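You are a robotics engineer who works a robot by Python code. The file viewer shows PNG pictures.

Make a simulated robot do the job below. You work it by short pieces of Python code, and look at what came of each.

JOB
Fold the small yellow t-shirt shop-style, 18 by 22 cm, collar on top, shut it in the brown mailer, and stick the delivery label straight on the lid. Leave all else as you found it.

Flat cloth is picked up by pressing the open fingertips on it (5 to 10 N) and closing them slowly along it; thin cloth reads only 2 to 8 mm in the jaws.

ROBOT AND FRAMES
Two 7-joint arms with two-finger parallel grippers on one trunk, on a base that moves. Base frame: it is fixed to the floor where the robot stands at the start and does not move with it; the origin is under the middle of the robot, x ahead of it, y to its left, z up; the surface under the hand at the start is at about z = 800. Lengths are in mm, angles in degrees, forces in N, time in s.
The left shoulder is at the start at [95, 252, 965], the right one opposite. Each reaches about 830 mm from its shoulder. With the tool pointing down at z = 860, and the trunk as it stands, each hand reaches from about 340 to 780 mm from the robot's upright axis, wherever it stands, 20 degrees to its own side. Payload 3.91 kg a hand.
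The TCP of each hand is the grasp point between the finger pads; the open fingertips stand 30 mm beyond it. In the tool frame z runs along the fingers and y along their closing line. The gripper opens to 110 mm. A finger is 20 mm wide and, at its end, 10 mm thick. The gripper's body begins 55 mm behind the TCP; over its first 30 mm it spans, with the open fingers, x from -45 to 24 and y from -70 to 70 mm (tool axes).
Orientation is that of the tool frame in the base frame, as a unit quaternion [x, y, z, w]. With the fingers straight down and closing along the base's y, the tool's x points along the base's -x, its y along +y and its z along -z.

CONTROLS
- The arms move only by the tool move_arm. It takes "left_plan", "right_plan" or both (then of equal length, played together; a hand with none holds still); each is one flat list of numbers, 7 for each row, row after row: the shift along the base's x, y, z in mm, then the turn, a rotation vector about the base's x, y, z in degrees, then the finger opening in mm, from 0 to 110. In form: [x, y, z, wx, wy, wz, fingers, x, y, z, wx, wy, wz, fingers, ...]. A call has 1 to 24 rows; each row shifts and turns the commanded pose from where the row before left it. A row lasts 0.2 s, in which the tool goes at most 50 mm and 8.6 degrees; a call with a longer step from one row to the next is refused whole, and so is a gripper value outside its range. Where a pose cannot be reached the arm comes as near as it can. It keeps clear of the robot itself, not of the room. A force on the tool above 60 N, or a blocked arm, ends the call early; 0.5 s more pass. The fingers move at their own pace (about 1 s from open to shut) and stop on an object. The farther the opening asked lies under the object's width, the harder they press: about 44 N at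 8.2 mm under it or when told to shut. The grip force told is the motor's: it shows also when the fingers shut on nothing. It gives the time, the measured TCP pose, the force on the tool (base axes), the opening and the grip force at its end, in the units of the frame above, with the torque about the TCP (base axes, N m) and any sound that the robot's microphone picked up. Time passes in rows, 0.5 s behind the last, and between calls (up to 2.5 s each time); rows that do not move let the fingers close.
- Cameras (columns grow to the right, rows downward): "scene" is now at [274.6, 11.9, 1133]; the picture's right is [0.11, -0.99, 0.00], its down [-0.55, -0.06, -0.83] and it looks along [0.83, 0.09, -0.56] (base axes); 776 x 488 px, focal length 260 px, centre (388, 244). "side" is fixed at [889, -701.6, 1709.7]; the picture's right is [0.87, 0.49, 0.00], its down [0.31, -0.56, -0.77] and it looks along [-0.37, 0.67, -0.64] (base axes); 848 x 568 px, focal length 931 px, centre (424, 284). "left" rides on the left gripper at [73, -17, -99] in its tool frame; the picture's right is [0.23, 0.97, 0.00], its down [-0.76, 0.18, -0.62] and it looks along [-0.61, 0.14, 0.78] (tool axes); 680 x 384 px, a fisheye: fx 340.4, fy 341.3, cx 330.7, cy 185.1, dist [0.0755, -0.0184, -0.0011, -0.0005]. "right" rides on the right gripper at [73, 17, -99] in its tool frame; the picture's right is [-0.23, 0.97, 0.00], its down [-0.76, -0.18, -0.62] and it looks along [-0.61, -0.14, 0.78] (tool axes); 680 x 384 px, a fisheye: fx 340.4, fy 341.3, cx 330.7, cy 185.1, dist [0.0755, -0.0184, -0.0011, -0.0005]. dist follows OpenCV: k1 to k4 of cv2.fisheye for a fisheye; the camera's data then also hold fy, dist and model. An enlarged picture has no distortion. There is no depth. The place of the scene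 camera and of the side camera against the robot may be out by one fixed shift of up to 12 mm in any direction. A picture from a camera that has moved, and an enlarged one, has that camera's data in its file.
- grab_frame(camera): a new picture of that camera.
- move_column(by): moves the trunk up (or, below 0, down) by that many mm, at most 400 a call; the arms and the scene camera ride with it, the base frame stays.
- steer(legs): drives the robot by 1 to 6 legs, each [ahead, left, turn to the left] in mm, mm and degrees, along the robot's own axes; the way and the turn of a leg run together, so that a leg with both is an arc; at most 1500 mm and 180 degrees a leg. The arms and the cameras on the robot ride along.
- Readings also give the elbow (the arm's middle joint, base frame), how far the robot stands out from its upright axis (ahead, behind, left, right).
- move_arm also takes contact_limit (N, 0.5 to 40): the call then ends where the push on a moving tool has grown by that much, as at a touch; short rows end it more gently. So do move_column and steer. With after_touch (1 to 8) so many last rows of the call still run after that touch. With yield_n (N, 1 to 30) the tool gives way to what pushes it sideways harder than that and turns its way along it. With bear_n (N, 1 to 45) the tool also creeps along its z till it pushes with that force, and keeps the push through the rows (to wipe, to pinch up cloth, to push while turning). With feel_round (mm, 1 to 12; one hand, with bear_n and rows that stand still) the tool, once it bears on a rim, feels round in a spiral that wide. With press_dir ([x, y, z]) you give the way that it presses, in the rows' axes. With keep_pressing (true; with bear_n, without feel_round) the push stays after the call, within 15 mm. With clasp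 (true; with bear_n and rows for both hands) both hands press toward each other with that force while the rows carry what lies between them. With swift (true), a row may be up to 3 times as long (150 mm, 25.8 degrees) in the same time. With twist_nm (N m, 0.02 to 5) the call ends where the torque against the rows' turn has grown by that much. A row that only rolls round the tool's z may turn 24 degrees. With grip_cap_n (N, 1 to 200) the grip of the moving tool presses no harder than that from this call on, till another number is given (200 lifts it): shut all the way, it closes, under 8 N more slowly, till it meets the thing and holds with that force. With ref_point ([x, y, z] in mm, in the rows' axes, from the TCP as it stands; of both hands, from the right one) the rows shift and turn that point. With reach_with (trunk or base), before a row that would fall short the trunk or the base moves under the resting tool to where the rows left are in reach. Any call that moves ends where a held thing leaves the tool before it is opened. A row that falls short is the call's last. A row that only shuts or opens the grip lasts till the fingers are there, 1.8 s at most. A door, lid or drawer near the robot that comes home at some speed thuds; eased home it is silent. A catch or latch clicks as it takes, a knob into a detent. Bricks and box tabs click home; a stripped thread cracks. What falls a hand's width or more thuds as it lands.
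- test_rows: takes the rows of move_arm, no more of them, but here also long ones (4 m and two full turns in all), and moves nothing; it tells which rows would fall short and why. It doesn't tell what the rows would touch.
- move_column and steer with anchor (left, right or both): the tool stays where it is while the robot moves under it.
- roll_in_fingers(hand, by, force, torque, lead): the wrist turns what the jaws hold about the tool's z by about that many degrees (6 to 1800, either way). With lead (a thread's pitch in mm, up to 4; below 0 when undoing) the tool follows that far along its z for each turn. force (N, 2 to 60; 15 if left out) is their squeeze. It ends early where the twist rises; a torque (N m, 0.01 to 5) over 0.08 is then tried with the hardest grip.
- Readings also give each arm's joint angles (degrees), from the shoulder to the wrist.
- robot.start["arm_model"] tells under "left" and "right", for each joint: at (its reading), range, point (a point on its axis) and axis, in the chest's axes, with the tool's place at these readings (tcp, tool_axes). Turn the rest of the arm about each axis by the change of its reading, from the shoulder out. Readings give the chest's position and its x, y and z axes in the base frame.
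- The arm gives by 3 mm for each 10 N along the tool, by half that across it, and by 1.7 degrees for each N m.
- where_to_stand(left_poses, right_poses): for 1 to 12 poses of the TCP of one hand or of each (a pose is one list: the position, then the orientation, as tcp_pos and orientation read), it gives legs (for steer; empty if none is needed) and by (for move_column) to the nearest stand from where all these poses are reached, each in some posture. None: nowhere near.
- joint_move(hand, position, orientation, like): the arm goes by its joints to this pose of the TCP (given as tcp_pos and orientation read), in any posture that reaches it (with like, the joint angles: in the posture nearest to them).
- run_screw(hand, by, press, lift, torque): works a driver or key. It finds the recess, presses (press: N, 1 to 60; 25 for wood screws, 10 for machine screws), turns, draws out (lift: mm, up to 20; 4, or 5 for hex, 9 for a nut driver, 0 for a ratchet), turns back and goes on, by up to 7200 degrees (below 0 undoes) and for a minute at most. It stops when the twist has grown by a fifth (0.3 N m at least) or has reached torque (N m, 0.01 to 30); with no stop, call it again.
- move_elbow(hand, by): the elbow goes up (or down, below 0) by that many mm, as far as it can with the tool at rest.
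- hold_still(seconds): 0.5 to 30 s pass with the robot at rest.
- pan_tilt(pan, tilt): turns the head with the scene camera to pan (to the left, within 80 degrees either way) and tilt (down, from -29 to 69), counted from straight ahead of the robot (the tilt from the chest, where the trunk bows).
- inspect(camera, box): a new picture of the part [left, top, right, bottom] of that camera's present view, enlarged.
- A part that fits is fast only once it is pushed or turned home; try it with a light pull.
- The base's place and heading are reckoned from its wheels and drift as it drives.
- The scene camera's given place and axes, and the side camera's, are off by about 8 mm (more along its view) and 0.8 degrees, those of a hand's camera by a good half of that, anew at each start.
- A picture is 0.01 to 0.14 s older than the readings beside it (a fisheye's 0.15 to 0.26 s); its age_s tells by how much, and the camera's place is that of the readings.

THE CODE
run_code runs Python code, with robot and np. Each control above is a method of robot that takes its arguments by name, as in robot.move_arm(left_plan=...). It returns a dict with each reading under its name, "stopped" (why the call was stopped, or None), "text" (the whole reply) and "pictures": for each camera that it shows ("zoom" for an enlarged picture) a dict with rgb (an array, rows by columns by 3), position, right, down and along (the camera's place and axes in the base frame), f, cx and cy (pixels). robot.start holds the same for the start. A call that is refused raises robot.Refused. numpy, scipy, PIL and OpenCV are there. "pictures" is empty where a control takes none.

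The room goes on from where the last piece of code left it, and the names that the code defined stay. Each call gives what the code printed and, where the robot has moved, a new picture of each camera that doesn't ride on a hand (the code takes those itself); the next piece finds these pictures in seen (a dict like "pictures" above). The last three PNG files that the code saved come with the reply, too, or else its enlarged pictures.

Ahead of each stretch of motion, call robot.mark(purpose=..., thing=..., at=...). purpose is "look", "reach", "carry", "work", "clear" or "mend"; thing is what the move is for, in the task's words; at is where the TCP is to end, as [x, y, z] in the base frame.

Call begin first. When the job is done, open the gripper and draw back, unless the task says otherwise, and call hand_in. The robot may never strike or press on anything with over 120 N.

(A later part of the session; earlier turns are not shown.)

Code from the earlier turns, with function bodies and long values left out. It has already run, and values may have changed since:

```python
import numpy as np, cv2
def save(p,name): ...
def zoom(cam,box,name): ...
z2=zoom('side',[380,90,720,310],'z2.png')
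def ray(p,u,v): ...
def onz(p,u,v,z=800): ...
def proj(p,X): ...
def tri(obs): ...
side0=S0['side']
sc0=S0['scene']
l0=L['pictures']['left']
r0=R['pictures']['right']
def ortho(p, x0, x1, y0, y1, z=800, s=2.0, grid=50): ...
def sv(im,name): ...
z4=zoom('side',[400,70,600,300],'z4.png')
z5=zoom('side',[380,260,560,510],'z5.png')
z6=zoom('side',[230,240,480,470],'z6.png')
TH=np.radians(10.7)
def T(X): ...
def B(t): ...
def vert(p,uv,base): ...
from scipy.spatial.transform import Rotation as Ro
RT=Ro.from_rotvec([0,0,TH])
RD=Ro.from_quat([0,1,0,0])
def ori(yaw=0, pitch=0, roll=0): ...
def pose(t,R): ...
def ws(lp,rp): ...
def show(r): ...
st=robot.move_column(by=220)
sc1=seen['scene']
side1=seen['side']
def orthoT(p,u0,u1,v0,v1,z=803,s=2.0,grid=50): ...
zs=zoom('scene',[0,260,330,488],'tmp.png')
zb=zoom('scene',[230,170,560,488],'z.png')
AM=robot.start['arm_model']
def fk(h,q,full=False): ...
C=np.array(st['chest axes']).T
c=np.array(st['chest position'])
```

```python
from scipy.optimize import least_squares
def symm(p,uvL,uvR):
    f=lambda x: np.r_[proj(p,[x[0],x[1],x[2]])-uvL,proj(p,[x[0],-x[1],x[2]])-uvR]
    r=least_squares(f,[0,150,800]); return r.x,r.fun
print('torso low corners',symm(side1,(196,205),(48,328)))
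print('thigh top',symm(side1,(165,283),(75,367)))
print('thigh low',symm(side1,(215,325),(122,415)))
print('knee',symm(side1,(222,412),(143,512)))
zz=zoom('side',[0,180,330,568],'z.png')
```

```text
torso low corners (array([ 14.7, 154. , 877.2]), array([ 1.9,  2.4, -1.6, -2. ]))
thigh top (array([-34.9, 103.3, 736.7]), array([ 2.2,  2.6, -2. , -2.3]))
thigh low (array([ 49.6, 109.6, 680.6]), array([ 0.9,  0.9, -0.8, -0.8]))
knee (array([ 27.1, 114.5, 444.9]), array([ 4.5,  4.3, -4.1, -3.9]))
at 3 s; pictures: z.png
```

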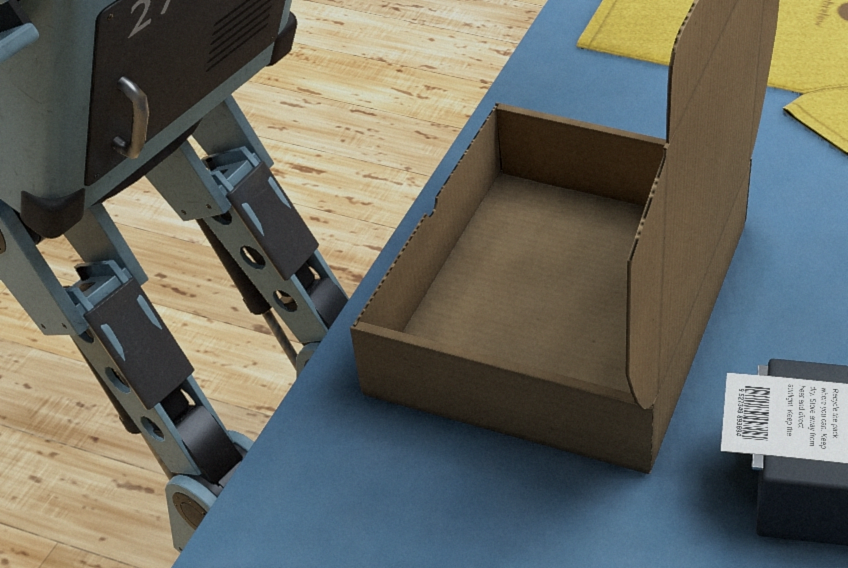

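```python
def ik(h,P,M,q0,w=0.02):
    rg=np.array(AM[h]['range']); mid=rg.mean(1); hw=(rg[:,1]-rg[:,0])/2; q0=np.clip(np.array(q0,float),rg[:,0]+1.1,rg[:,1]-1.1)
    def f(q):
        p,m=fk(h,q); return np.r_[p-P,Ro.from_matrix(m@M.T).as_rotvec()*300,w*(q-q0),1.5*((q-mid)/hw)**5]
    r=least_squares(f,q0,bounds=(rg[:,0]+1,rg[:,1]-1),max_nfev=40); return r.x,np.linalg.norm(r.fun[:3]),np.degrees(np.linalg.norm(r.fun[3:6])/300)
def chest(u,v,hd,dz=0):
    k=dz/220; bow=21.7-15.95*k; x=31.9-47.7*k; z=1191.7+214.8*k
    Rb=Ro.from_euler('z',hd+10.7,degrees=True); return B([u,v,0])+Rb.apply([x,0,z]),(Rb*Ro.from_euler('y',bow,degrees=True)).as_matrix()
def track(h,ch,seq,q,n=4,verbose=True):
    c,C=ch; prev=None
    for t,R in seq:
        t=np.array(t,float)
        steps=[(t,R)] if prev is None else [(prev[0]+(t-prev[0])*s,Ro.from_rotvec((R*prev[1].inv()).as_rotvec()*s)*prev[1]) for s in np.linspace(0,1,n+1)[1:]]
        for tt,RR in steps: q,e,ea=ik(h,C.T@(B(tt)-c),C.T@RR.as_matrix(),q)
        prev=(t,R)
        if verbose: print(h[0],t,'q',np.round(q).astype(int).tolist(),'err',round(e,1),round(ea,1),'elb',T(C@fk(h,q,True)[2][3]+c).round())
    return q
for stand in [(80,500,0),(70,560,-12)]:
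    print(stand); ch=chest(*stand)
    track('left',ch,[([560,800,1260],ori()),([700,580,900],ori()),([700,580,830],ori()),([600,680,1200],ori(60)),([380,714,1200],ori(90)),([660,714,840],ori(90)),([330,600,830],ori(90)),([620,600,850],ori(90))],st['left_joint angles'])
    track('right',ch,[([500,500,1300],ori()),([330,580,900],ori()),([312,580,830],ori()),([410,350,1200],ori(60)),([380,326,1200],ori(90)),([660,326,840],ori(90)),([410,326,830],ori(90)),([550,326,850],ori(90))],st['right_joint angles'])
```

```text
(80, 500, 0)
l [ 560.  800. 1260.] q [-12, 140, 51, 87, 129, -96, 34] err 0.0 0.0 elb [ 295.  949. 1398.]
l [700. 580. 900.] q [-65, 146, 73, 91, 91, -64, 56] err 102.9 11.2 elb [ 422.  914. 1192.]
l [700. 580. 830.] q [-65, 146, 64, 92, 91, -54, 57] err 123.3 12.1 elb [ 422.  916. 1188.]
l [ 600.  680. 1200.] q [-45, 146, 90, 86, 109, -103, 115] err 8.6 1.0 elb [ 398.  913. 1302.]
l [ 380.  714. 1200.] q [-2, 130, 60, 130, 135, -86, 157] err 0.0 0.0 elb [ 240.  989. 1393.]
l [660. 714. 840.] q [-65, 146, 59, 83, 96, -59, 137] err 31.5 3.3 elb [ 421.  917. 1186.]
l [330. 600. 830.] q [-65, 146, 54, 126, 83, -55, 171] err 63.7 15.1 elb [ 420.  918. 1183.]
l [620. 600. 850.] q [-65, 146, 65, 98, 88, -59, 154] err 70.6 7.3 elb [ 422.  916. 1188.]
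r [ 500.  500. 1300.] q [150, 9, -87, 76, -55, 106, -107] err 0.0 0.0 elb [ 393.  228. 1390.]
r [330. 580. 900.] q [112, -6, -107, 114, -97, 74, -59] err 0.0 0.0 elb [ 458.  314. 1179.]
r [312. 580. 830.] q [94, -5, -108, 111, -112, 81, -59] err 0.0 0.0 elb [ 442.  306. 1077.]
r [ 410.  350. 1200.] q [139, 41, -80, 122, -57, 101, -153] err 0.0 0.0 elb [ 370.   54. 1313.]
r [ 380.  326. 1200.] q [122, 40, -57, 129, -56, 114, -171] err 2.9 0.4 elb [ 394.   53. 1249.]
r [660. 326. 840.] q [127, 16, -146, 99, -106, 35, -171] err 60.2 18.5 elb [ 450.  173. 1246.]
r [410. 326. 830.] q [123, 32, -138, 128, -111, 52, -170] err 0.0 0.0 elb [ 423.   89. 1218.]
r [550. 326. 850.] q [132, 19, -146, 113, -103, 39, -171] err 33.8 9.8 elb [ 440.  154. 1269.]
(70, 560, -12)
l [ 560.  800. 1260.] q [1, 134, 40, 97, 132, -95, 44] err 0.0 0.0 elb [ 324.  994. 1406.]
l [700. 580. 900.] q [-65, 146, 71, 85, 94, -67, 62] err 60.9 6.8 elb [ 491.  894. 1191.]
l [700. 580. 830.] q [-65, 146, 62, 86, 94, -56, 63] err 81.7 8.2 elb [ 491.  896. 1187.]
l [ 600.  680. 1200.] q [-32, 140, 74, 92, 117, -97, 122] err 0.0 0.0 elb [ 433.  935. 1339.]
l [ 380.  714. 1200.] q [11, 133, 48, 134, 142, -80, 165] err 0.0 0.0 elb [ 281. 1005. 1421.]
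l [660. 714. 840.] q [-61, 145, 50, 83, 102, -55, 144] err 0.0 0.0 elb [ 487.  905. 1200.]
l [330. 600. 830.] q [-65, 146, 52, 121, 91, -51, 171] err 78.1 20.6 elb [ 490.  899. 1183.]
l [620. 600. 850.] q [-65, 146, 63, 95, 90, -61, 163] err 35.2 3.7 elb [ 491.  896. 1187.]
r [ 500.  500. 1300.] q [149, 2, -87, 68, -56, 107, -121] err 0.0 0.0 elb [ 330.  264. 1386.]
r [330. 580. 900.] q [113, -6, -108, 115, -97, 73, -70] err 0.0 0.0 elb [ 401.  294. 1181.]
r [312. 580. 830.] q [95, -4, -109, 113, -112, 81, -71] err 0.0 0.0 elb [ 384.  286. 1081.]
r [ 410.  350. 1200.] q [135, 36, -79, 113, -62, 104, -170] err 0.0 0.0 elb [ 286.   81. 1303.]
r [ 380.  326. 1200.] q [119, 33, -56, 128, -61, 114, -171] err 56.4 8.0 elb [ 316.   87. 1240.]
r [660. 326. 840.] q [125, 8, -146, 93, -111, 31, -171] err 78.1 24.6 elb [ 383.  208. 1239.]
r [410. 326. 830.] q [129, 18, -146, 123, -112, 41, -171] err 19.4 5.2 elb [ 356.  153. 1259.]
r [550. 326. 850.] q [131, 11, -146, 108, -109, 35, -171] err 53.2 16.1 elb [ 370.  189. 1267.]
at 3 s; pictures: none, as the robot has not moved
```

```python
def mir(q): return np.array(q)*np.array([1,1,-1,1,-1,-1,-1])
qr=st['right_joint angles']; print(fk('right',qr)[0],fk('left',mir(qr))[0])
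for stand in [(80,500,0),(60,520,-8)]:
    print(stand); ch=chest(*stand)
    track('left',ch,[([700,580,900],ori()),([700,580,830],ori()),([600,680,1200],ori(60)),([380,714,1200],ori(90)),([660,714,840],ori(90)),([330,600,830],ori(90)),([620,600,850],ori(90))],[110,40,110,80,90,-70,50])
    track('right',ch,[([330,580,900],ori(-180)),([312,580,830],ori(-180)),([410,350,1200],ori(-120)),([380,326,1200],ori(-90)),([660,326,840],ori(-90)),([410,326,830],ori(-90)),([550,326,850],ori(-90))],[112,-6,-107,114,-97,74,120])
```

```text
[328.2  45.9 254.5] [183.9 370.2 536.6]
(80, 500, 0)
l [700. 580. 900.] q [118, -22, 146, 38, 47, 68, 171] err 42.0 8.1 elb [ 446.  643. 1192.]
l [700. 580. 830.] q [111, -22, 146, 38, 47, 60, 171] err 33.5 7.5 elb [ 445.  643. 1153.]
l [ 600.  680. 1200.] q [169, -22, 145, 104, 60, 67, 171] err 111.9 25.9 elb [ 321.  643. 1436.]
l [ 380.  714. 1200.] q [169, -22, 118, 138, 56, 75, 171] err 168.3 21.3 elb [ 314.  652. 1445.]
l [660. 714. 840.] q [125, -22, 146, 98, 111, 41, 171] err 88.2 22.3 elb [ 443.  643. 1230.]
l [330. 600. 830.] q [123, -22, 146, 143, 118, 69, 146] err 174.1 19.4 elb [ 444.  643. 1222.]
l [620. 600. 850.] q [123, -22, 146, 97, 110, 52, 171] err 156.7 26.9 elb [ 444.  643. 1223.]
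r [330. 580. 900.] q [109, -5, -105, 114, -99, 78, 121] err 0.0 0.0 elb [ 458.  308. 1160.]
r [312. 580. 830.] q [93, -5, -107, 111, -113, 83, 120] err 0.0 0.0 elb [ 440.  304. 1071.]
r [ 410.  350. 1200.] q [142, 41, -83, 122, -56, 99, 26] err 0.0 0.0 elb [ 362.   52. 1324.]
r [ 380.  326. 1200.] q [146, 47, -84, 129, -52, 98, -4] err 0.0 0.0 elb [ 336.   27. 1328.]
r [660. 326. 840.] q [103, 25, -103, 71, -92, 71, -43] err 0.0 0.0 elb [ 440.  134. 1129.]
r [410. 326. 830.] q [94, 46, -104, 128, -117, 78, -3] err 0.0 0.0 elb [ 370.   31. 1100.]
r [550. 326. 850.] q [99, 38, -98, 102, -104, 77, -24] err 0.0 0.0 elb [ 402.   66. 1117.]
(60, 520, -8)
l [700. 580. 900.] q [123, -22, 146, 53, 49, 62, 171] err 23.5 4.7 elb [ 440.  611. 1223.]
l [700. 580. 830.] q [116, -22, 146, 51, 50, 54, 171] err 16.6 4.2 elb [ 443.  611. 1182.]
l [ 600.  680. 1200.] q [169, -22, 138, 109, 62, 67, 171] err 106.0 25.1 elb [ 318.  631. 1438.]
l [ 380.  714. 1200.] q [169, -22, 111, 142, 55, 74, 171] err 159.9 20.5 elb [ 311.  640. 1447.]
l [660. 714. 840.] q [126, -22, 146, 104, 117, 38, 171] err 71.6 21.4 elb [ 438.  611. 1239.]
l [330. 600. 830.] q [124, -22, 146, 143, 118, 67, 155] err 161.9 18.1 elb [ 440.  611. 1228.]
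l [620. 600. 850.] q [125, -22, 146, 103, 115, 49, 171] err 131.8 25.2 elb [ 439.  611. 1233.]
r [330. 580. 900.] q [108, -7, -104, 110, -98, 78, 111] err 0.0 0.0 elb [ 407.  289. 1158.]
r [312. 580. 830.] q [93, -6, -106, 107, -112, 83, 110] err 0.0 0.0 elb [ 389.  285. 1071.]
r [ 410.  350. 1200.] q [142, 34, -87, 113, -59, 98, 14] err 0.0 0.0 elb [ 302.   67. 1331.]
r [ 380.  326. 1200.] q [146, 40, -89, 120, -56, 97, -16] err 0.0 0.0 elb [ 273.   42. 1337.]
r [660. 326. 840.] q [102, 9, -103, 48, -88, 73, -58] err 0.0 0.0 elb [ 395.  195. 1120.]
r [410. 326. 830.] q [97, 38, -104, 119, -112, 76, -13] err 0.0 0.0 elb [ 315.   45. 1106.]
r [550. 326. 850.] q [100, 27, -98, 89, -100, 77, -35] err 0.0 0.0 elb [ 357.   98. 1117.]
at 3 s; pictures: none, as the robot has not moved
```

```python
rng=np.random.default_rng(0)
def allik(h,ch,t,R,n=30):
    c,C=ch; rg=np.array(AM[h]['range']); out=[]
    for _ in range(n):
        q=rng.uniform(rg[:,0],rg[:,1])
        for k in range(2): q,e,ea=ik(h,C.T@(B(np.array(t,float))-c),C.T@R.as_matrix(),q,w=0.002)
        if e<1 and ea<0.5 and not any(np.abs(q-o).max()<15 for o in out): out.append(q)
    for q in out: print(h[0],np.round(q).astype(int).tolist(),'elb',T(C@fk(h,q,True)[2][3]+c).round())
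    return out
ch=chest(80,500,0)
a=allik('left',ch,[700,580,830],ori()); print(); a=allik('left',ch,[400,714,1200],ori(90));print(); a=allik('right',ch,[400,286,1200],ori(-90))
```

```text
l [96, 5, -91, 43, 80, -77, 40] elb [ 452.  749. 1092.]
l [98, 5, -95, 43, -95, 75, -140] elb [ 454.  748. 1100.]

l [154, 53, -96, 127, 127, -97, 165] elb [ 298. 1000. 1333.]
l [-1, 133, 55, 127, 135, -83, 153] elb [ 241.  978. 1404.]
l [-9, 130, 64, 127, -48, 88, -23] elb [ 261.  989. 1380.]
l [148, 53, -88, 127, -54, 101, -13] elb [ 311. 1000. 1316.]

r [-1, 133, 55, 127, 135, -84, 153] elb [ 241.   22. 1404.]
r [154, 53, -96, 127, 127, -97, 165] elb [ 298.    0. 1333.]
r [148, 53, -88, 127, -54, 101, -13] elb [ 311.   -0. 1316.]
r [-9, 130, 65, 127, -48, 88, -23] elb [ 261.   10. 1379.]
at 3 s; pictures: none, as the robot has not moved
```

```python
robot.mark(purpose='look',thing='yellow t-shirt')
st=robot.pan_tilt(pan=0,tilt=62); show(st)
for X in ([0,0,0],[-280,0,0],[280,0,0],[0,300,0],[-280,250,100],[-280,-250,100]): print(X,proj(side1,X))
```

```text
L tcp(T) [ 486.1  371.8 1262.3] z [-0.0, -0.01, -1.0] y [0.18, 0.98, -0.01] F [ 0.   0.1 -0.1] open 110.0 grip 0.1 q [12.2, 127.0, 23.6, 90.9, 127.5, -98.8, 15.2] elb [ 204.9  481.2 1387.1]
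R tcp(T) [ 431.   -34.9 1307.5] z [0.01, -0.0, -1.0] y [0.18, 0.98, -0.0] F [ 0.1 -0.   0. ] open 110.0 grip 0.1 q [141.2, -2.0, -73.0, 64.1, -68.3, 115.3, -104.8] elb [ 288.7 -270.2 1356. ]
t 4.6 base(T) [0.  1.1] hd -10.5 chest [  31.1   -5.8 1191.7] [0.9293, 0.0, -0.3692] trunk [-443.0, 71.0] out [480.0, 280.0, 580.0, 310.0] stopped: None
[0, 0, 0] [210.5 595.1]
[-280, 0, 0] [108.  538.2]
[280, 0, 0] [324.9 658.5]
[0, 300, 0] [295.5 490.6]
[-280, 250, 100] [177.1 429.9]
[-280, -250, 100] [  3.  605.1]
at 5 s; pictures: scene, side
```

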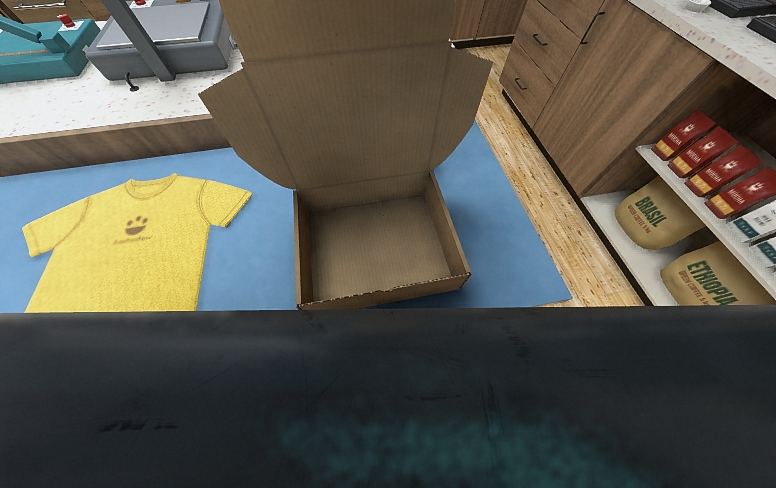

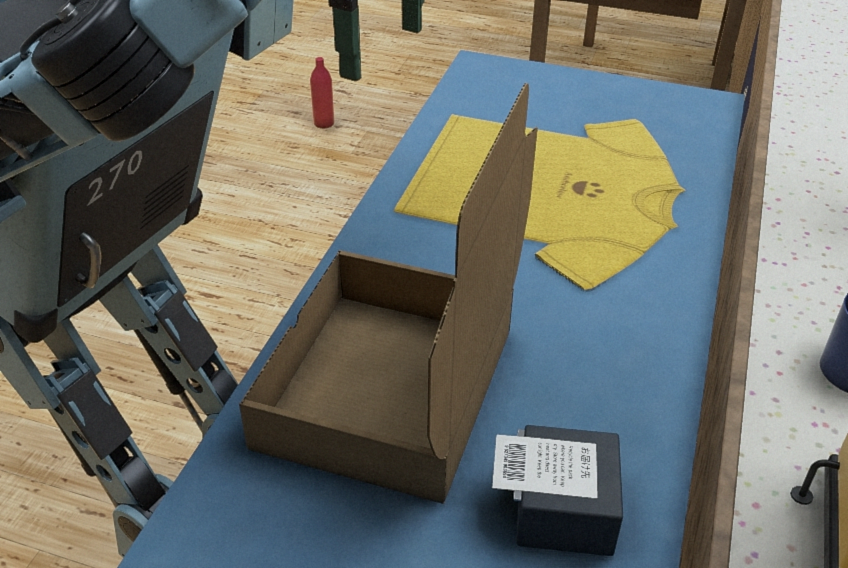

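```python
sc2=seen['scene']
robot.mark(purpose='reach',thing='yellow t-shirt',at=[float(x) for x in B([700,583,830])])
st=robot.steer(legs=[[18,654,10.5]]); show(st)
Lp=robot.grab_frame(camera='left')['pictures']['left']; Rp=robot.grab_frame(camera='right')['pictures']['right']
sc3=robot.grab_frame(camera='scene')['pictures']['scene']
sv(orthoT(sc3,230,830,150,850,s=1.4),'o1.png'); sv(orthoT(Rp,230,830,150,850,s=1.4),'o2.png'); save(Rp,'r.png')
```

```text
L tcp(T) [ 495.7 1095.7 1262.8] z [0.0, -0.01, -1.0] y [-0.0, 1.0, -0.01] F [-0.3  0.1  0.1] open 110.0 grip 0.0 q [12.3, 127.0, 23.6, 91.0, 127.6, -98.8, 15.3] elb [ 199.5 1152.  1387.2]
R tcp(T) [ 516.6  686.1 1308. ] z [0.01, -0.0, -1.0] y [-0.0, 1.0, -0.0] F [-0.  -0.2 -0.2] open 110.0 grip 0.0 q [141.3, -2.0, -73.0, 64.0, -68.3, 115.3, -104.8] elb [ 420.   429.5 1356.1]
t 15.0 base(T) [ 87.  643.1] hd 0.1 chest [ 117.8  641.5 1191.6] [0.9136, 0.1702, -0.3692] trunk [-443.0, 71.0] out [480.0, 280.0, 580.0, 310.0] stopped: stopped in leg 1: the robot was blocked (the scanner: something stands in the base's way); the commanded pose is now the measured one
{'stops so far': 1, 'stopped in leg 1': "the robot was blocked (the scanner: something stands in the base's way); the commanded pose is now the measured one"}
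at 15 s; pictures: scene, side, o1.png, o2.png, r.png
```

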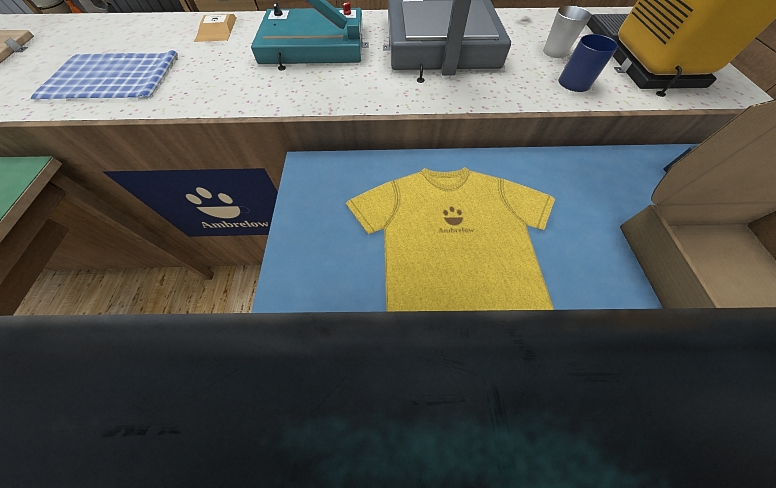

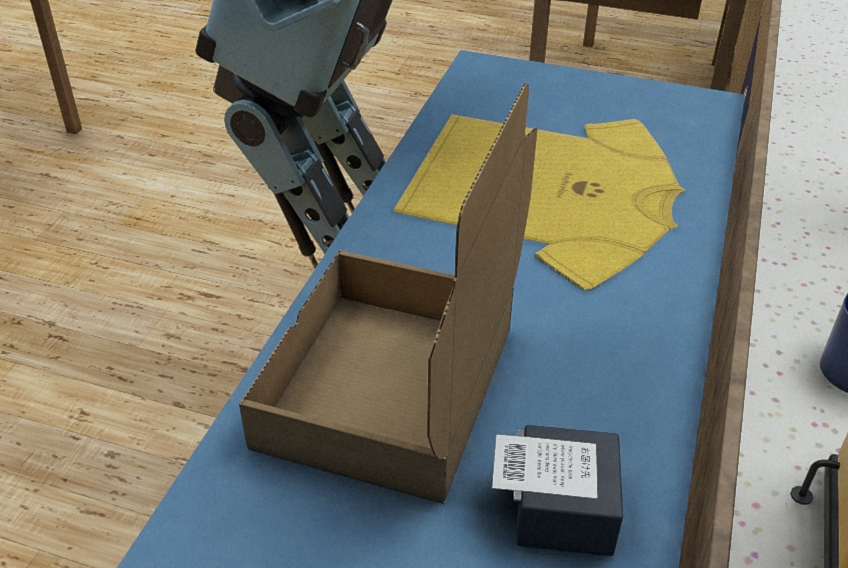

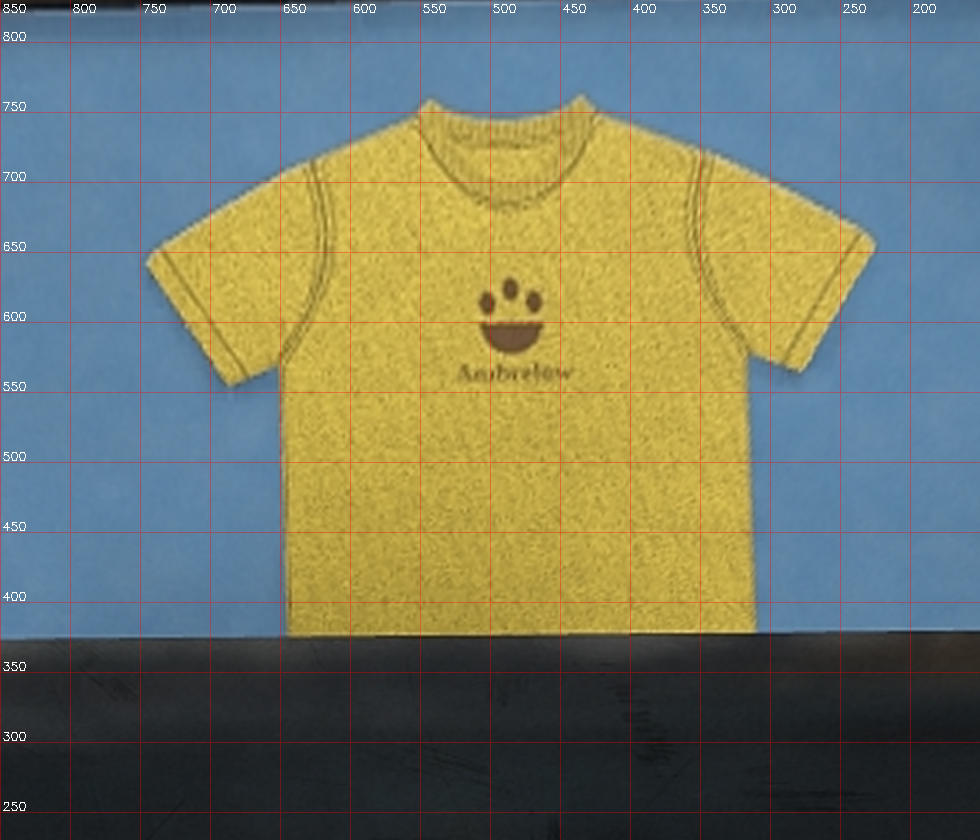

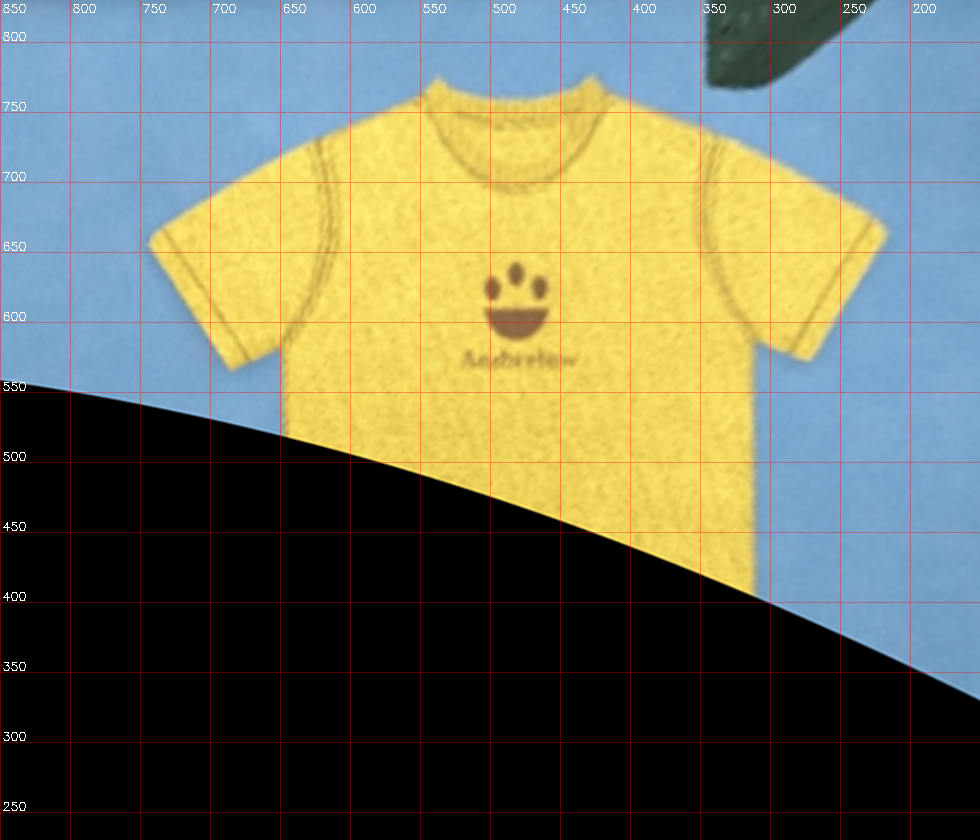

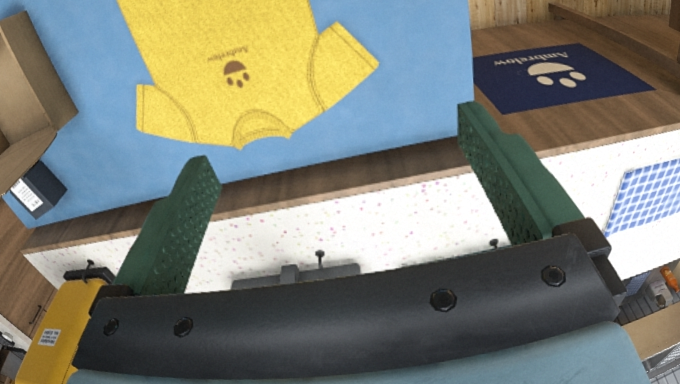

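```python
def toolpt(r,h,x): return np.array(r[h+'_tcp_pos'])+Ro.from_quat(r[h+'_orientation']).apply(x)
def fing_crop(p,r,h,sg,half=30,k=5):
    op=r[h+'_opening']/2
    c=proj(p,toolpt(r,h,[0,sg*(op+5),22])); x0,y0=int(c[0])-half,int(c[1])-half
    im=np.asarray(p['rgb']).astype(np.uint8); M=np.array([[k,0,-(x0-0.0)*k],[0,k,-(y0-0.0)*k]],float)
    cr=cv2.warpAffine(im,M,(2*half*k,2*half*k),flags=cv2.INTER_CUBIC)
    cr=(255*(cr/255.)**0.7).astype(np.uint8)
    cs=[(-10,op),(10,op),(10,op+10),(-10,op+10)]
    P=lambda a,b,z: tuple(((proj(p,toolpt(r,h,[a,sg*b,z]))-0.5-[x0,y0])*k).round().astype(int))
    for i in range(4):
        a,b=cs[i];a2,b2=cs[(i+1)%4]
        cv2.line(cr,P(a,b,30),P(a2,b2,30),(255,0,0),1); cv2.line(cr,P(a,b,30),P(a,b,10),(255,0,0),1)
    return cr
s0=robot.start
row1=np.hstack([fing_crop(z4,s0,h,sg,50,3) for h in('left','right') for sg in(-1,1)])
row2=np.hstack([fing_crop(sc0,s0,'right',sg) for sg in(-1,1)]+[fing_crop(sc1,dict(right_tcp_pos=[430.9,45.9,1307.1],right_orientation=[-0.003,1,0,0.002],right_opening=110),'right',sg) for sg in(-1,1)])
row3=np.hstack([fing_crop(l0,s0,'left',sg) for sg in(-1,1)]+[fing_crop(r0,s0,'right',sg) for sg in(-1,1)])
sv(np.vstack([row1,row2,row3]),'f.png')
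```

```text
at 15 s; pictures: f.png
```

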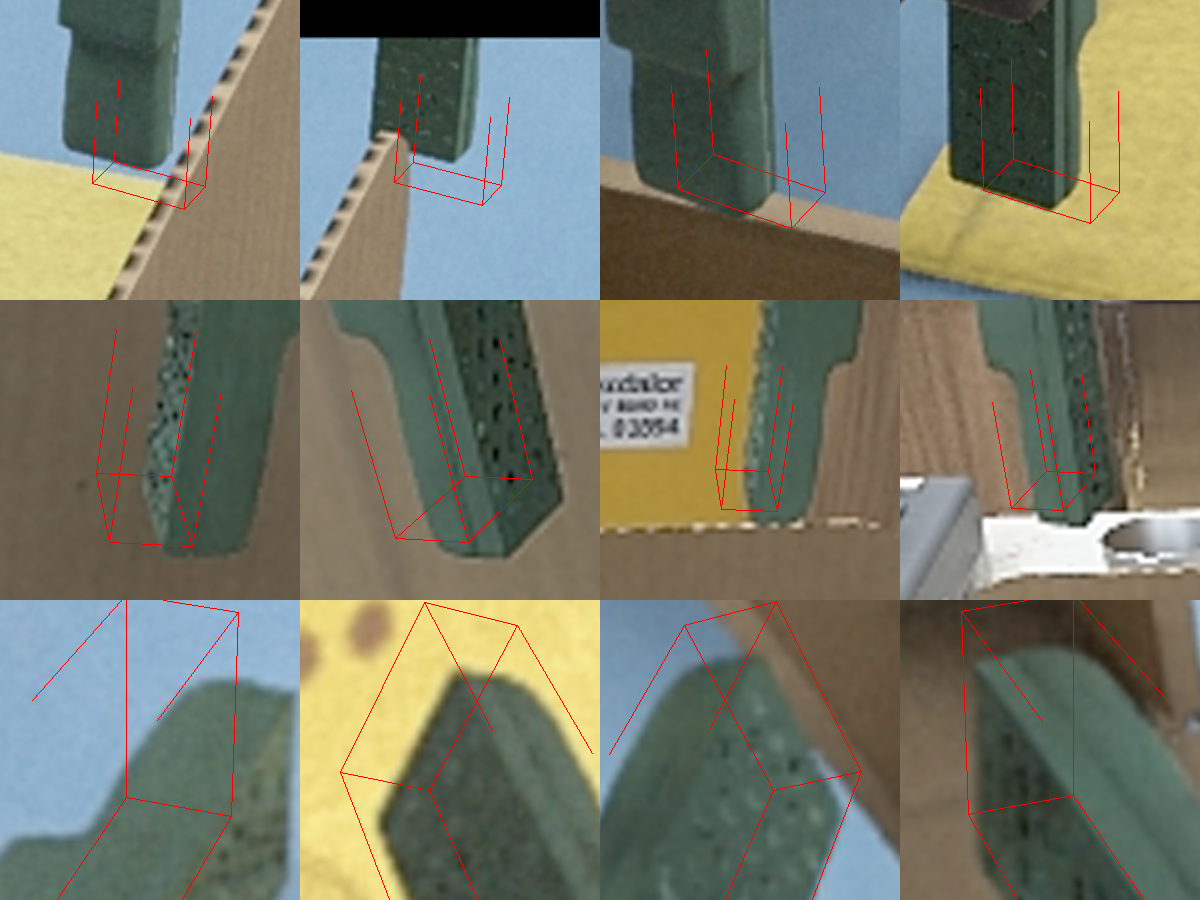

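```python
def cam_corr(p,e,shift=np.zeros(3),odo=None):
    q=dict(p); A=np.stack([p['right'],p['down'],p['along']],1); uu,_,vv=np.linalg.svd(A); A=uu@vv
    A2=A@Ro.from_rotvec(np.radians(e[:3])).as_matrix(); pos=p['position']+A@e[3:6]+shift
    if odo is not None:
        Rz=Ro.from_euler('z',odo[2],degrees=True).as_matrix(); c=B([87,643,0]); pos=Rz@(pos-c)+c+np.array([odo[0],odo[1],0]); A2=Rz@A2
    q['position']=pos; q['right'],q['down'],q['along']=A2.T; return q
obs=[]  # (cam kind, pic, drove, name, uv, sigma px)
def addo(kind,p,dr,d,conv,sig):
    for k,cr in d.items(): obs.append((kind,p,dr,k,proj(p,conv(*cr)) if conv else np.array(cr,float),sig))
cT=lambda c,r: B([830-r/1.4,850-c/1.4,803])
addo('scene',sc1,0,dict(cL=(444,123),cR=(595,122),slL=(157,282),slL2=(233,404),pitL=(288,383),pitR=(751,379),slR2=(799,400),slR=(879,275),d0=(515,312),dL=(491,326),dR=(538,326)),cT,0.5)
addo('side',side0,0,dict(cL=(424,111),cR=(581,111),slL=(124,274),slL2=(194,399),pitL=(258,378),pitR=(736,378),slR2=(780,399),slR=(867,270),d0=(492,307),dL=(468,321),dR=(516,321),hemL=(254,751),hemR=(728,749)),cT,0.8)
addo('scene',sc3,1,dict(cL=(430,99),cR=(583,95),slL=(146,262),slL2=(230,386),pitL=(281,364),pitR=(748,354),slR2=(803,372),slR=(877,244),d0=(510,289),dL=(487,303),dR=(534,301)),cT,0.6)
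addo('right',Rp,1,dict(cL=(438,77),cR=(593,75),slL=(148,243),slL2=(230,370),pitL=(283,347),pitR=(754,343),slR2=(809,362),slR=(888,233),d0=(516,274),dL=(492,288),dR=(540,288)),cT,0.8)
addo('left',l0,0,dict(cL=(225,198),cR=(362,169),slL2=(86,491),pitL=(131,466),pitR=(553,380),slR2=(601,390),slR=(652,258),d0=(325,359),dL=(306,376),dR=(348,367)),lambda c,r:np.array([800-r/1.3,850-c/1.3,800]),1.0)
addo('scene',sc0,0,dict(cL=(184,214),cR=(289,193),pitR=(432,354),slR2=(472,362),slR=(511,263),d0=(258,338),dL=(243,351),dR=(276,344)),lambda c,r:np.array([850-r,850-c,800.]),0.8)
addo('scene',zb,0,dict(Lwt=(184,142),Rwt=(565,121),BLt=(272,263),BRt=(486,249),FRt=(573,473)),None,2.5)
addo('scene',sc2,0,dict(Lwt=(198,95),Rwt=(492,60),FRt=(471,274),FLt=(297,306),BLt=(294,189),BRt=(432,171),slR=(252,193),cR=(176,174),cL=(130,179),slL=(22,228)),None,1.3)
addo('scene',sc0,0,dict(Lwt=(152,111),Rwt=(589,104),BLt=(276,283),BRt=(489,270)),None,2)
addo('side',z4,0,dict(Lwt=(516,141)),None,3); addo('side',z5,0,dict(Rwt=(331,223),BLt=(523,66),BRt=(367,453),BRb=(364,552),BLb=(514,162)),None,3); addo('side',z6,0,dict(FRt=(139,404),FLt=(383,26),FRb=(161,516)),None,3)
addo('right',r0,0,dict(BLt=(503,116),BRt=(240,205),FRt=(107,10),slR=(569,112),slR2=(601,41),cR=(662,135)),None,2.5)
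addo('left',l0,0,dict(BLb=(110,106)),None,2.5)
addo('right',Rp,1,dict(BLb=(77,113)),None,2.5)
s1=dict(right_tcp_pos=[430.9,45.9,1307.1],right_orientation=[-0.003,1,0,0.002])
fo=[('side',z4,s0,'left',-1,(-29/3,-36/3),3),('side',z4,s0,'left',1,(-26/3,-43/3),2),('side',z4,s0,'right',-1,(-45/3,-8/3),3),('side',z4,s0,'right',1,(-35/3,-14/3),2),
('scene',sc0,s0,'right',-1,(10,2.6),1),('scene',sc0,s0,'right',1,(7,3.2),1),('scene',sc1,s1,'right',-1,(6,2.4),1),('scene',sc1,s1,'right',1,(4.2,3),1),
('left',l0,s0,'left',-1,(12,13),2),('left',l0,s0,'left',1,(7,11.8),1),('right',r0,s0,'right',-1,(-3.6,9.6),1),('right',r0,s0,'right',1,(2.6,9.8),1)]
names=sorted({o[3] for o in obs}); kinds=['scene','side','left','right']
X0=[]
for n in names:
    oo=[(o[1],*o[4]) for o in obs if o[3]==n]
    X0.append(tri(oo)[0] if len(oo)>1 and n[0] in 'LRBF' and n[-1]=='t' else onz(oo[0][0],*oo[0][1:],803))
def unpack(x): return {k:x[6*i:6*i+6] for i,k in enumerate(kinds)},x[24:27],x[27:30],x[30],x[31:37].reshape(2,3),x[37:].reshape(-1,3)
def res(x):
    E,sh,odo,zt,arm,X=unpack(x); r=[]; cache={}
    def cc(k,p,dr):
        if id(p) not in cache: cache[id(p)]=cam_corr(p,E[k],sh if k in('scene','side') else arm[0 if k=='left' else 1],odo if dr else None)
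        return cache[id(p)]
    for k,p,dr,n,uv,sg in obs: r+=list((proj(cc(k,p,dr),X[names.index(n)])-uv)/sg)
    for k,p,s,h,sg,off,sig in fo:
        P=toolpt(s,h,[0,sg*55,30]); r+=list((proj(cc(k,p,0),P+arm[0 if h=='left' else 1])-proj(p,P)-np.array(off))/sig)
    for i,n in enumerate(names):
        if n[0] not in 'LRBF': r.append((X[i,2]-zt-5)/1.5)
        elif n[-1]=='b': r.append((X[i,2]-zt)/1)
    for k in kinds:
        a,b=(0.6,6) if k in('scene','side') else (0.4,3.5); r+=list(E[k][:3]/a)+list(E[k][3:]/b)
    r+=list(sh/5)+list(odo/np.array([10,10,0.7]))+[(zt-800)/8]+list(arm.ravel()/2.5)
    return np.array(r)
sol=least_squares(res,np.r_[np.zeros(30),800,np.zeros(6),np.ravel(X0)],loss='soft_l1')
E,SH,ODO,ZT,ARM,XX=unpack(sol.x)
np.set_printoptions(precision=2); print(E,SH,ODO,ZT,ARM,np.sqrt(np.mean(sol.fun**2))); np.set_printoptions(precision=1)
PT={n:XX[i] for i,n in enumerate(names)}
def toodo(X,odo):
    c=B([87,643,0]); return Ro.from_euler('z',-odo[2],degrees=True).apply(X-c-np.array([odo[0],odo[1],0]))+c
for n in names: print(n,T(PT[n]),' now in odometry frame',T(toodo(PT[n],ODO)))
```

```text
{'scene': array([ 0.63,  0.26,  0.51, -2.32, -2.49,  3.5 ]), 'side': array([-0.57,  0.5 , -0.54, -1.13, -7.25,  1.26]), 'left': array([-0.14,  0.25,  0.67, -5.58, -6.  , -3.73]), 'right': array([ 0.4 ,  0.27, -0.01, -0.37, -3.74,  3.56])} [-3.31  3.4  -2.71] [-5.14  6.71 -0.85] 800.1238568530664 [[ 0.67 -0.22  3.29]
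 [ 0.04 -0.5  -1.7 ]] 0.5010733492988669
BLb [563.1 104.2 800.8]  now in odometry frame [574.9 103.8 800.8]
BLt [562.9 100.9 885.6]  now in odometry frame [574.8 100.5 885.6]
BRb [ 561.4 -203.1  800.1]  now in odometry frame [ 577.8 -203.5  800.1]
BRt [ 561.  -205.9  884.1]  now in odometry frame [ 577.4 -206.3  884.1]
FLt [307.4 101.3 885.5]  now in odometry frame [319.3  97.1 885.5]
FRb [ 307.7 -204.4  800.1]  now in odometry frame [ 324.1 -208.5  800.1]
FRt [ 307.2 -205.3  884.1]  now in odometry frame [ 323.6 -209.4  884.1]
Lwt [ 561.   163.1 1102.2]  now in odometry frame [ 571.9  162.7 1102.2]
Rwt [ 559.9 -267.2 1103.1]  now in odometry frame [ 577.2 -267.6 1103.1]
cL [759.8 541.  804.4]  now in odometry frame [765.1 543.5 804.4]
cR [759.6 432.2 804.1]  now in odometry frame [766.5 434.7 804.1]
d0 [621.1 488.3 805.2]  now in odometry frame [627.3 488.7 805.2]
dL [611.2 505.2 805.3]  now in odometry frame [617.1 505.5 805.3]
dR [611.3 471.8 805.2]  now in odometry frame [617.7 472.  805.2]
hemL [310.  647.9 805.1]  now in odometry frame [313.8 643.7 805.1]
hemR [310.4 317.2 805.1]  now in odometry frame [319.1 313.1 805.1]
pitL [571.6 652.  804.8]  now in odometry frame [575.3 651.7 804.8]
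pitR [571.1 319.9 804.2]  now in odometry frame [579.7 319.6 804.2]
slL [645.6 746.2 805.7]  now in odometry frame [647.9 747.  805.7]
slL2 [556.4 689.6 806.3]  now in odometry frame [559.6 689.  806.3]
slR [646.6 227.5 804.6]  now in odometry frame [656.6 228.3 804.6]
slR2 [555.9 284.4 805.3]  now in odometry frame [565.1 283.9 805.3]
at 15 s; pictures: none, as the robot has not moved
```

```python
from scipy.interpolate import PchipInterpolator
def fix(p,kind):
    return cam_corr(p,E[kind],SH if kind in('scene','side') else ARM[0 if kind=='left' else 1])
def grab(kind):
    return fix(robot.grab_frame(camera=kind)['pictures'][kind],kind)
def zm(kind,box):
    return fix(robot.inspect(camera=kind,box=[int(b) for b in box])['pictures']['zoom'],kind)
def cur(h): return T(st[h+'_tcp_pos']),Ro.from_quat(st[h+'_orientation']),st[h+'_opening']
OP={'left':110.,'right':110.}
def mkrows(h,wps,ns,smooth=True):
    p,R,_=cur(h); P=[p];Rs=[R];O=[OP[h]]
    for w in wps:
        P.append(np.array(w[0],float) if w[0] is not None else P[-1]); Rs.append(w[1] if w[1] is not None else Rs[-1]); O.append(w[2] if len(w)>2 and w[2] is not None else O[-1])
    k=np.r_[0,np.cumsum(ns)]; s=np.arange(k[-1]+1); P=np.array(P)
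    Q=PchipInterpolator(k,P)(s) if smooth and len(P)>2 else np.stack([np.interp(s,k,P[:,i]) for i in range(3)],1)
    Os=np.interp(s,k,O); rows=[]
    for j,n in enumerate(ns):
        w=np.degrees((Rs[j+1]*Rs[j].inv()).as_rotvec())/n
        for i in range(k[j],k[j+1]): rows.append(list(B(Q[i+1]-Q[i]))+list(w)+[Os[i+1]])
    return np.array(rows)
def plan(left=None,right=None,ns=None,smooth=True):
    d={}
    if left: d['left_plan']=mkrows('left',left,ns,smooth)
    if right: d['right_plan']=mkrows('right',right,ns,smooth)
    return d
def lim(d): return {k:(round(np.linalg.norm(v[:,:3],axis=1).max(),1),round(np.linalg.norm(v[:,3:6],axis=1).max(),1),len(v)) for k,v in d.items()}
def test(left=None,right=None,ns=None,smooth=False):
    d=plan(left,right,ns or [1]*len(left or right),smooth)
    r=robot.test_rows(**{k:[float(x) for x in v.ravel()] for k,v in d.items()}); print(r['text']); return r
def mv(left=None,right=None,ns=None,smooth=True,quiet=False,**kw):
    global st
    d=plan(left,right,ns,smooth); l=lim(d)
    assert all(a<=50 and b<=(24 if kw.get('roll') else 8.6) for a,b,c in l.values()),l
    kw.pop('roll',None); N=sum(ns)
    for i in range(0,N,24):
        st=robot.move_arm(**{k:[float(x) for x in v[i:i+24].ravel()] for k,v in d.items()},**kw)
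        for k,v in d.items(): OP[k[:-5]]=float(v[min(i+23,N-1),6])
        if st['stopped']: break
    if not quiet: show(st)
    return st
def mark(p,th,t=None):
    if t is None: robot.mark(purpose=p,thing=th)
    else: robot.mark(purpose=p,thing=th,at=[round(float(x),1) for x in B(np.array(t,float))])
r=test(left=[([440,850,1080],ori(1.4),70),([332,569,880],ori(1.4),42),([332,569,830],None)],right=[([640,620,1100],ori(1.4),70),([715,578,880],ori(1.4),42),([715,578,830],None)])
```

```text
left hand would fall short: row 2, 3 (row 2: joint 1, 2 at its end (1 is at the shoulder); short by 224.0 mm and 0.0 degrees; another posture of the arm reaches the last pose; with reach_with the robot looks for a place from which the rows are in reach)
at 15 s; pictures: scene, side
```

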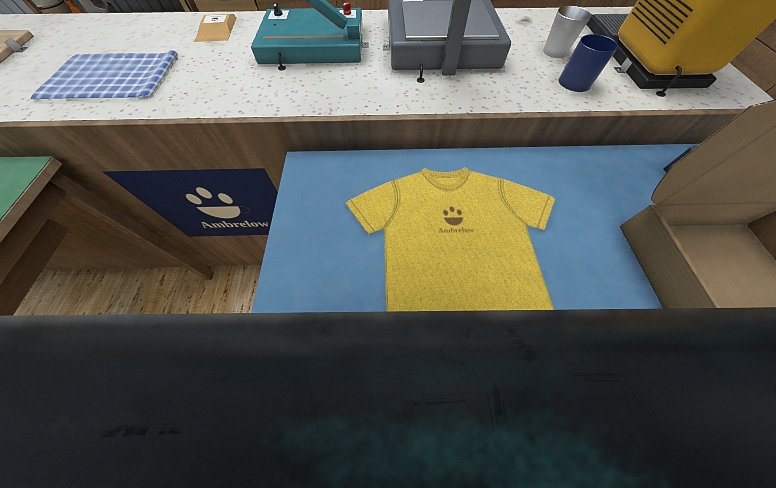

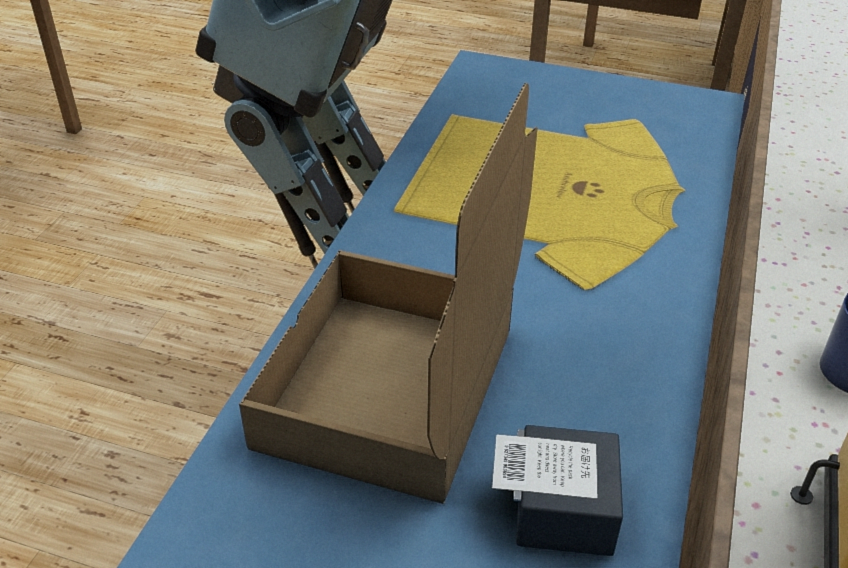

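```python
ch=(np.array(st['chest position']),np.array(st['chest axes']).T)
ql=track('left',ch,[([345,590,950],ori(1.4)),([332,569,830],ori(1.4)),([420,660,1020],ori(-20)),([620,800,1190],ori(-70,0)),([720,812,1190],ori(-90,20)),([560,812,1020],ori(-90,25)),([390,812,842],ori(-90,15)),([640,830,830],ori(-90)),([500,830,840],ori(-90)),([410,830,830],ori(0)),([410,420,850],ori(0)),([555,600,840],ori(-90))],[100,-2,-105,113,75,-78,60])
qr=track('right',ch,[([715,578,900],ori(1.4)),([715,578,830],ori(1.4)),([690,520,1020],ori(-20)),([700,440,1190],ori(-70,10)),([720,428,1190],ori(-90,20)),([560,428,1020],ori(-90,25)),([390,428,842],ori(-90,15)),([720,520,830],ori(-90)),([420,520,840],ori(-90)),([550,830,830],ori(-180)),([550,420,850],ori(-180)),([555,415,840],ori(-90))],[100,5,-95,50,-95,75,-140])
```

```text
l [345. 590. 950.] q [111, 1, -97, 120, 85, -84, 121] err 0.0 0.0 elb [ 470.  870. 1174.]
l [332. 569. 830.] q [94, -3, -107, 111, 68, -82, 120] err 0.0 0.0 elb [ 450.  849. 1076.]
l [ 420.  660. 1020.] q [122, 18, -95, 121, 98, -84, 83] err 0.0 0.0 elb [ 459.  965. 1239.]
l [ 620.  800. 1190.] q [140, 28, -100, 80, 114, -98, -18] err 0.0 0.0 elb [ 412. 1021. 1325.]
l [ 720.  812. 1190.] q [131, 21, -94, 47, 119, -95, -60] err 0.0 0.0 elb [ 442.  984. 1288.]
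l [ 560.  812. 1020.] q [114, 51, -92, 109, 106, -69, -36] err 0.0 0.0 elb [ 368. 1134. 1193.]
l [390. 812. 842.] q [88, 57, -100, 135, 62, -64, -8] err 0.0 0.0 elb [ 327. 1155. 1097.]
l [640. 830. 830.] q [96, 31, -94, 79, 79, -76, -40] err 0.0 0.0 elb [ 426. 1038. 1100.]
l [500. 830. 840.] q [94, 45, -97, 114, 70, -78, -18] err 0.0 0.0 elb [ 382. 1106. 1103.]
l [410. 830. 830.] q [84, 50, -93, 130, 60, -83, 83] err 0.0 0.0 elb [ 347. 1128. 1071.]
l [410. 420. 850.] q [84, -22, -90, 71, 62, -91, 93] err 8.5 1.0 elb [ 400.  740. 1046.]
l [555. 600. 840.] q [97, 4, -98, 79, 77, -79, -13] err 0.0 0.0 elb [ 459.  886. 1096.]
r [715. 578. 900.] q [104, 3, -94, 44, -92, 81, -140] err 0.0 0.0 elb [ 466.  401. 1138.]
r [715. 578. 830.] q [97, -2, -95, 33, -94, 75, -146] err 0.0 0.0 elb [ 457.  429. 1099.]
r [ 690.  520. 1020.] q [118, 18, -97, 66, -82, 88, -113] err 0.0 0.0 elb [ 460.  315. 1218.]
r [ 700.  440. 1190.] q [140, 18, -111, 57, -71, 99, -75] err 0.0 0.0 elb [ 427.  315. 1331.]
r [ 720.  428. 1190.] q [139, 7, -119, 41, -72, 104, -65] err 0.0 0.0 elb [ 439.  373. 1323.]
r [ 560.  428. 1020.] q [135, 29, -118, 104, -83, 93, -21] err 0.0 0.0 elb [ 421.  251. 1290.]
r [390. 428. 842.] q [105, 41, -117, 133, -115, 86, 7] err 0.0 0.0 elb [ 400.  190. 1137.]
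r [720. 520. 830.] q [98, 7, -95, 41, -94, 75, -55] err 0.0 0.0 elb [ 459.  376. 1101.]
r [420. 520. 840.] q [95, 36, -103, 125, -114, 80, 3] err 0.0 0.0 elb [ 409.  219. 1096.]
r [550. 830. 830.] q [90, -22, -90, 47, -110, 81, 70] err 11.4 1.4 elb [ 412.  541. 1074.]
r [550. 420. 850.] q [98, 45, -97, 105, -104, 76, 61] err 0.0 0.0 elb [ 382.  173. 1120.]
r [555. 415. 840.] q [99, 45, -100, 103, -103, 74, -30] err 0.0 0.0 elb [ 385.  175. 1123.]
at 15 s; pictures: none, as the robot has not moved
```

```python
mark('reach','yellow t-shirt',[715,578,830])
mv(right=[([650,615,1110],ori(1.4),70),([715,578,900],ori(1.4),42)],ns=[7,7],quiet=True)
mark('reach','yellow t-shirt',[332,569,830])
p=pose([336,572,930],ori(1.4))
st=robot.joint_move(hand='left',position=p[:3],orientation=p[3:],like=[108,0,-99,118,82,-83,121]); show(st)
Lp=grab('left'); Rp=grab('right')
sv(orthoT(Lp,250,500,450,720,z=805,s=3,grid=10*5),'o1.png'); sv(orthoT(Rp,600,820,400,720,z=805,s=3),'o2.png'); sv(np.hstack([Lp['rgb'],Rp['rgb']]).astype(np.uint8),'h.png')
```

```text
L tcp(T) [335.6 572.5 929.6] z [-0.0, -0.0, -1.0] y [-0.03, 1.0, -0.0] F [0.  0.1 0.1] open 110.0 grip 0.0 q [106.5, -2.2, -98.3, 117.8, 81.6, -85.2, 122.5] elb [ 466.9  850.1 1149.1]
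R tcp(T) [714.8 578.  900.2] z [-0.0, 0.0, -1.0] y [-0.03, 1.0, 0.0] F [ 0.1 -0.  -0.2] open 42.0 grip 0.0 q [107.5, 2.6, -103.2, 44.0, -82.9, 77.6, -140.6] elb [ 469.1  402.8 1151.9]
t 23.8 base(T) [ 87.  643.1] hd 0.1 chest [ 118.2  641.6 1191. ] [0.9131, 0.1701, -0.3705] trunk [-443.0, 71.0] out [680.0, 280.0, 310.0, 320.0] stopped: None
{'stops so far': 1}
at 24 s; pictures: scene, side, o1.png, o2.png, h.png
```

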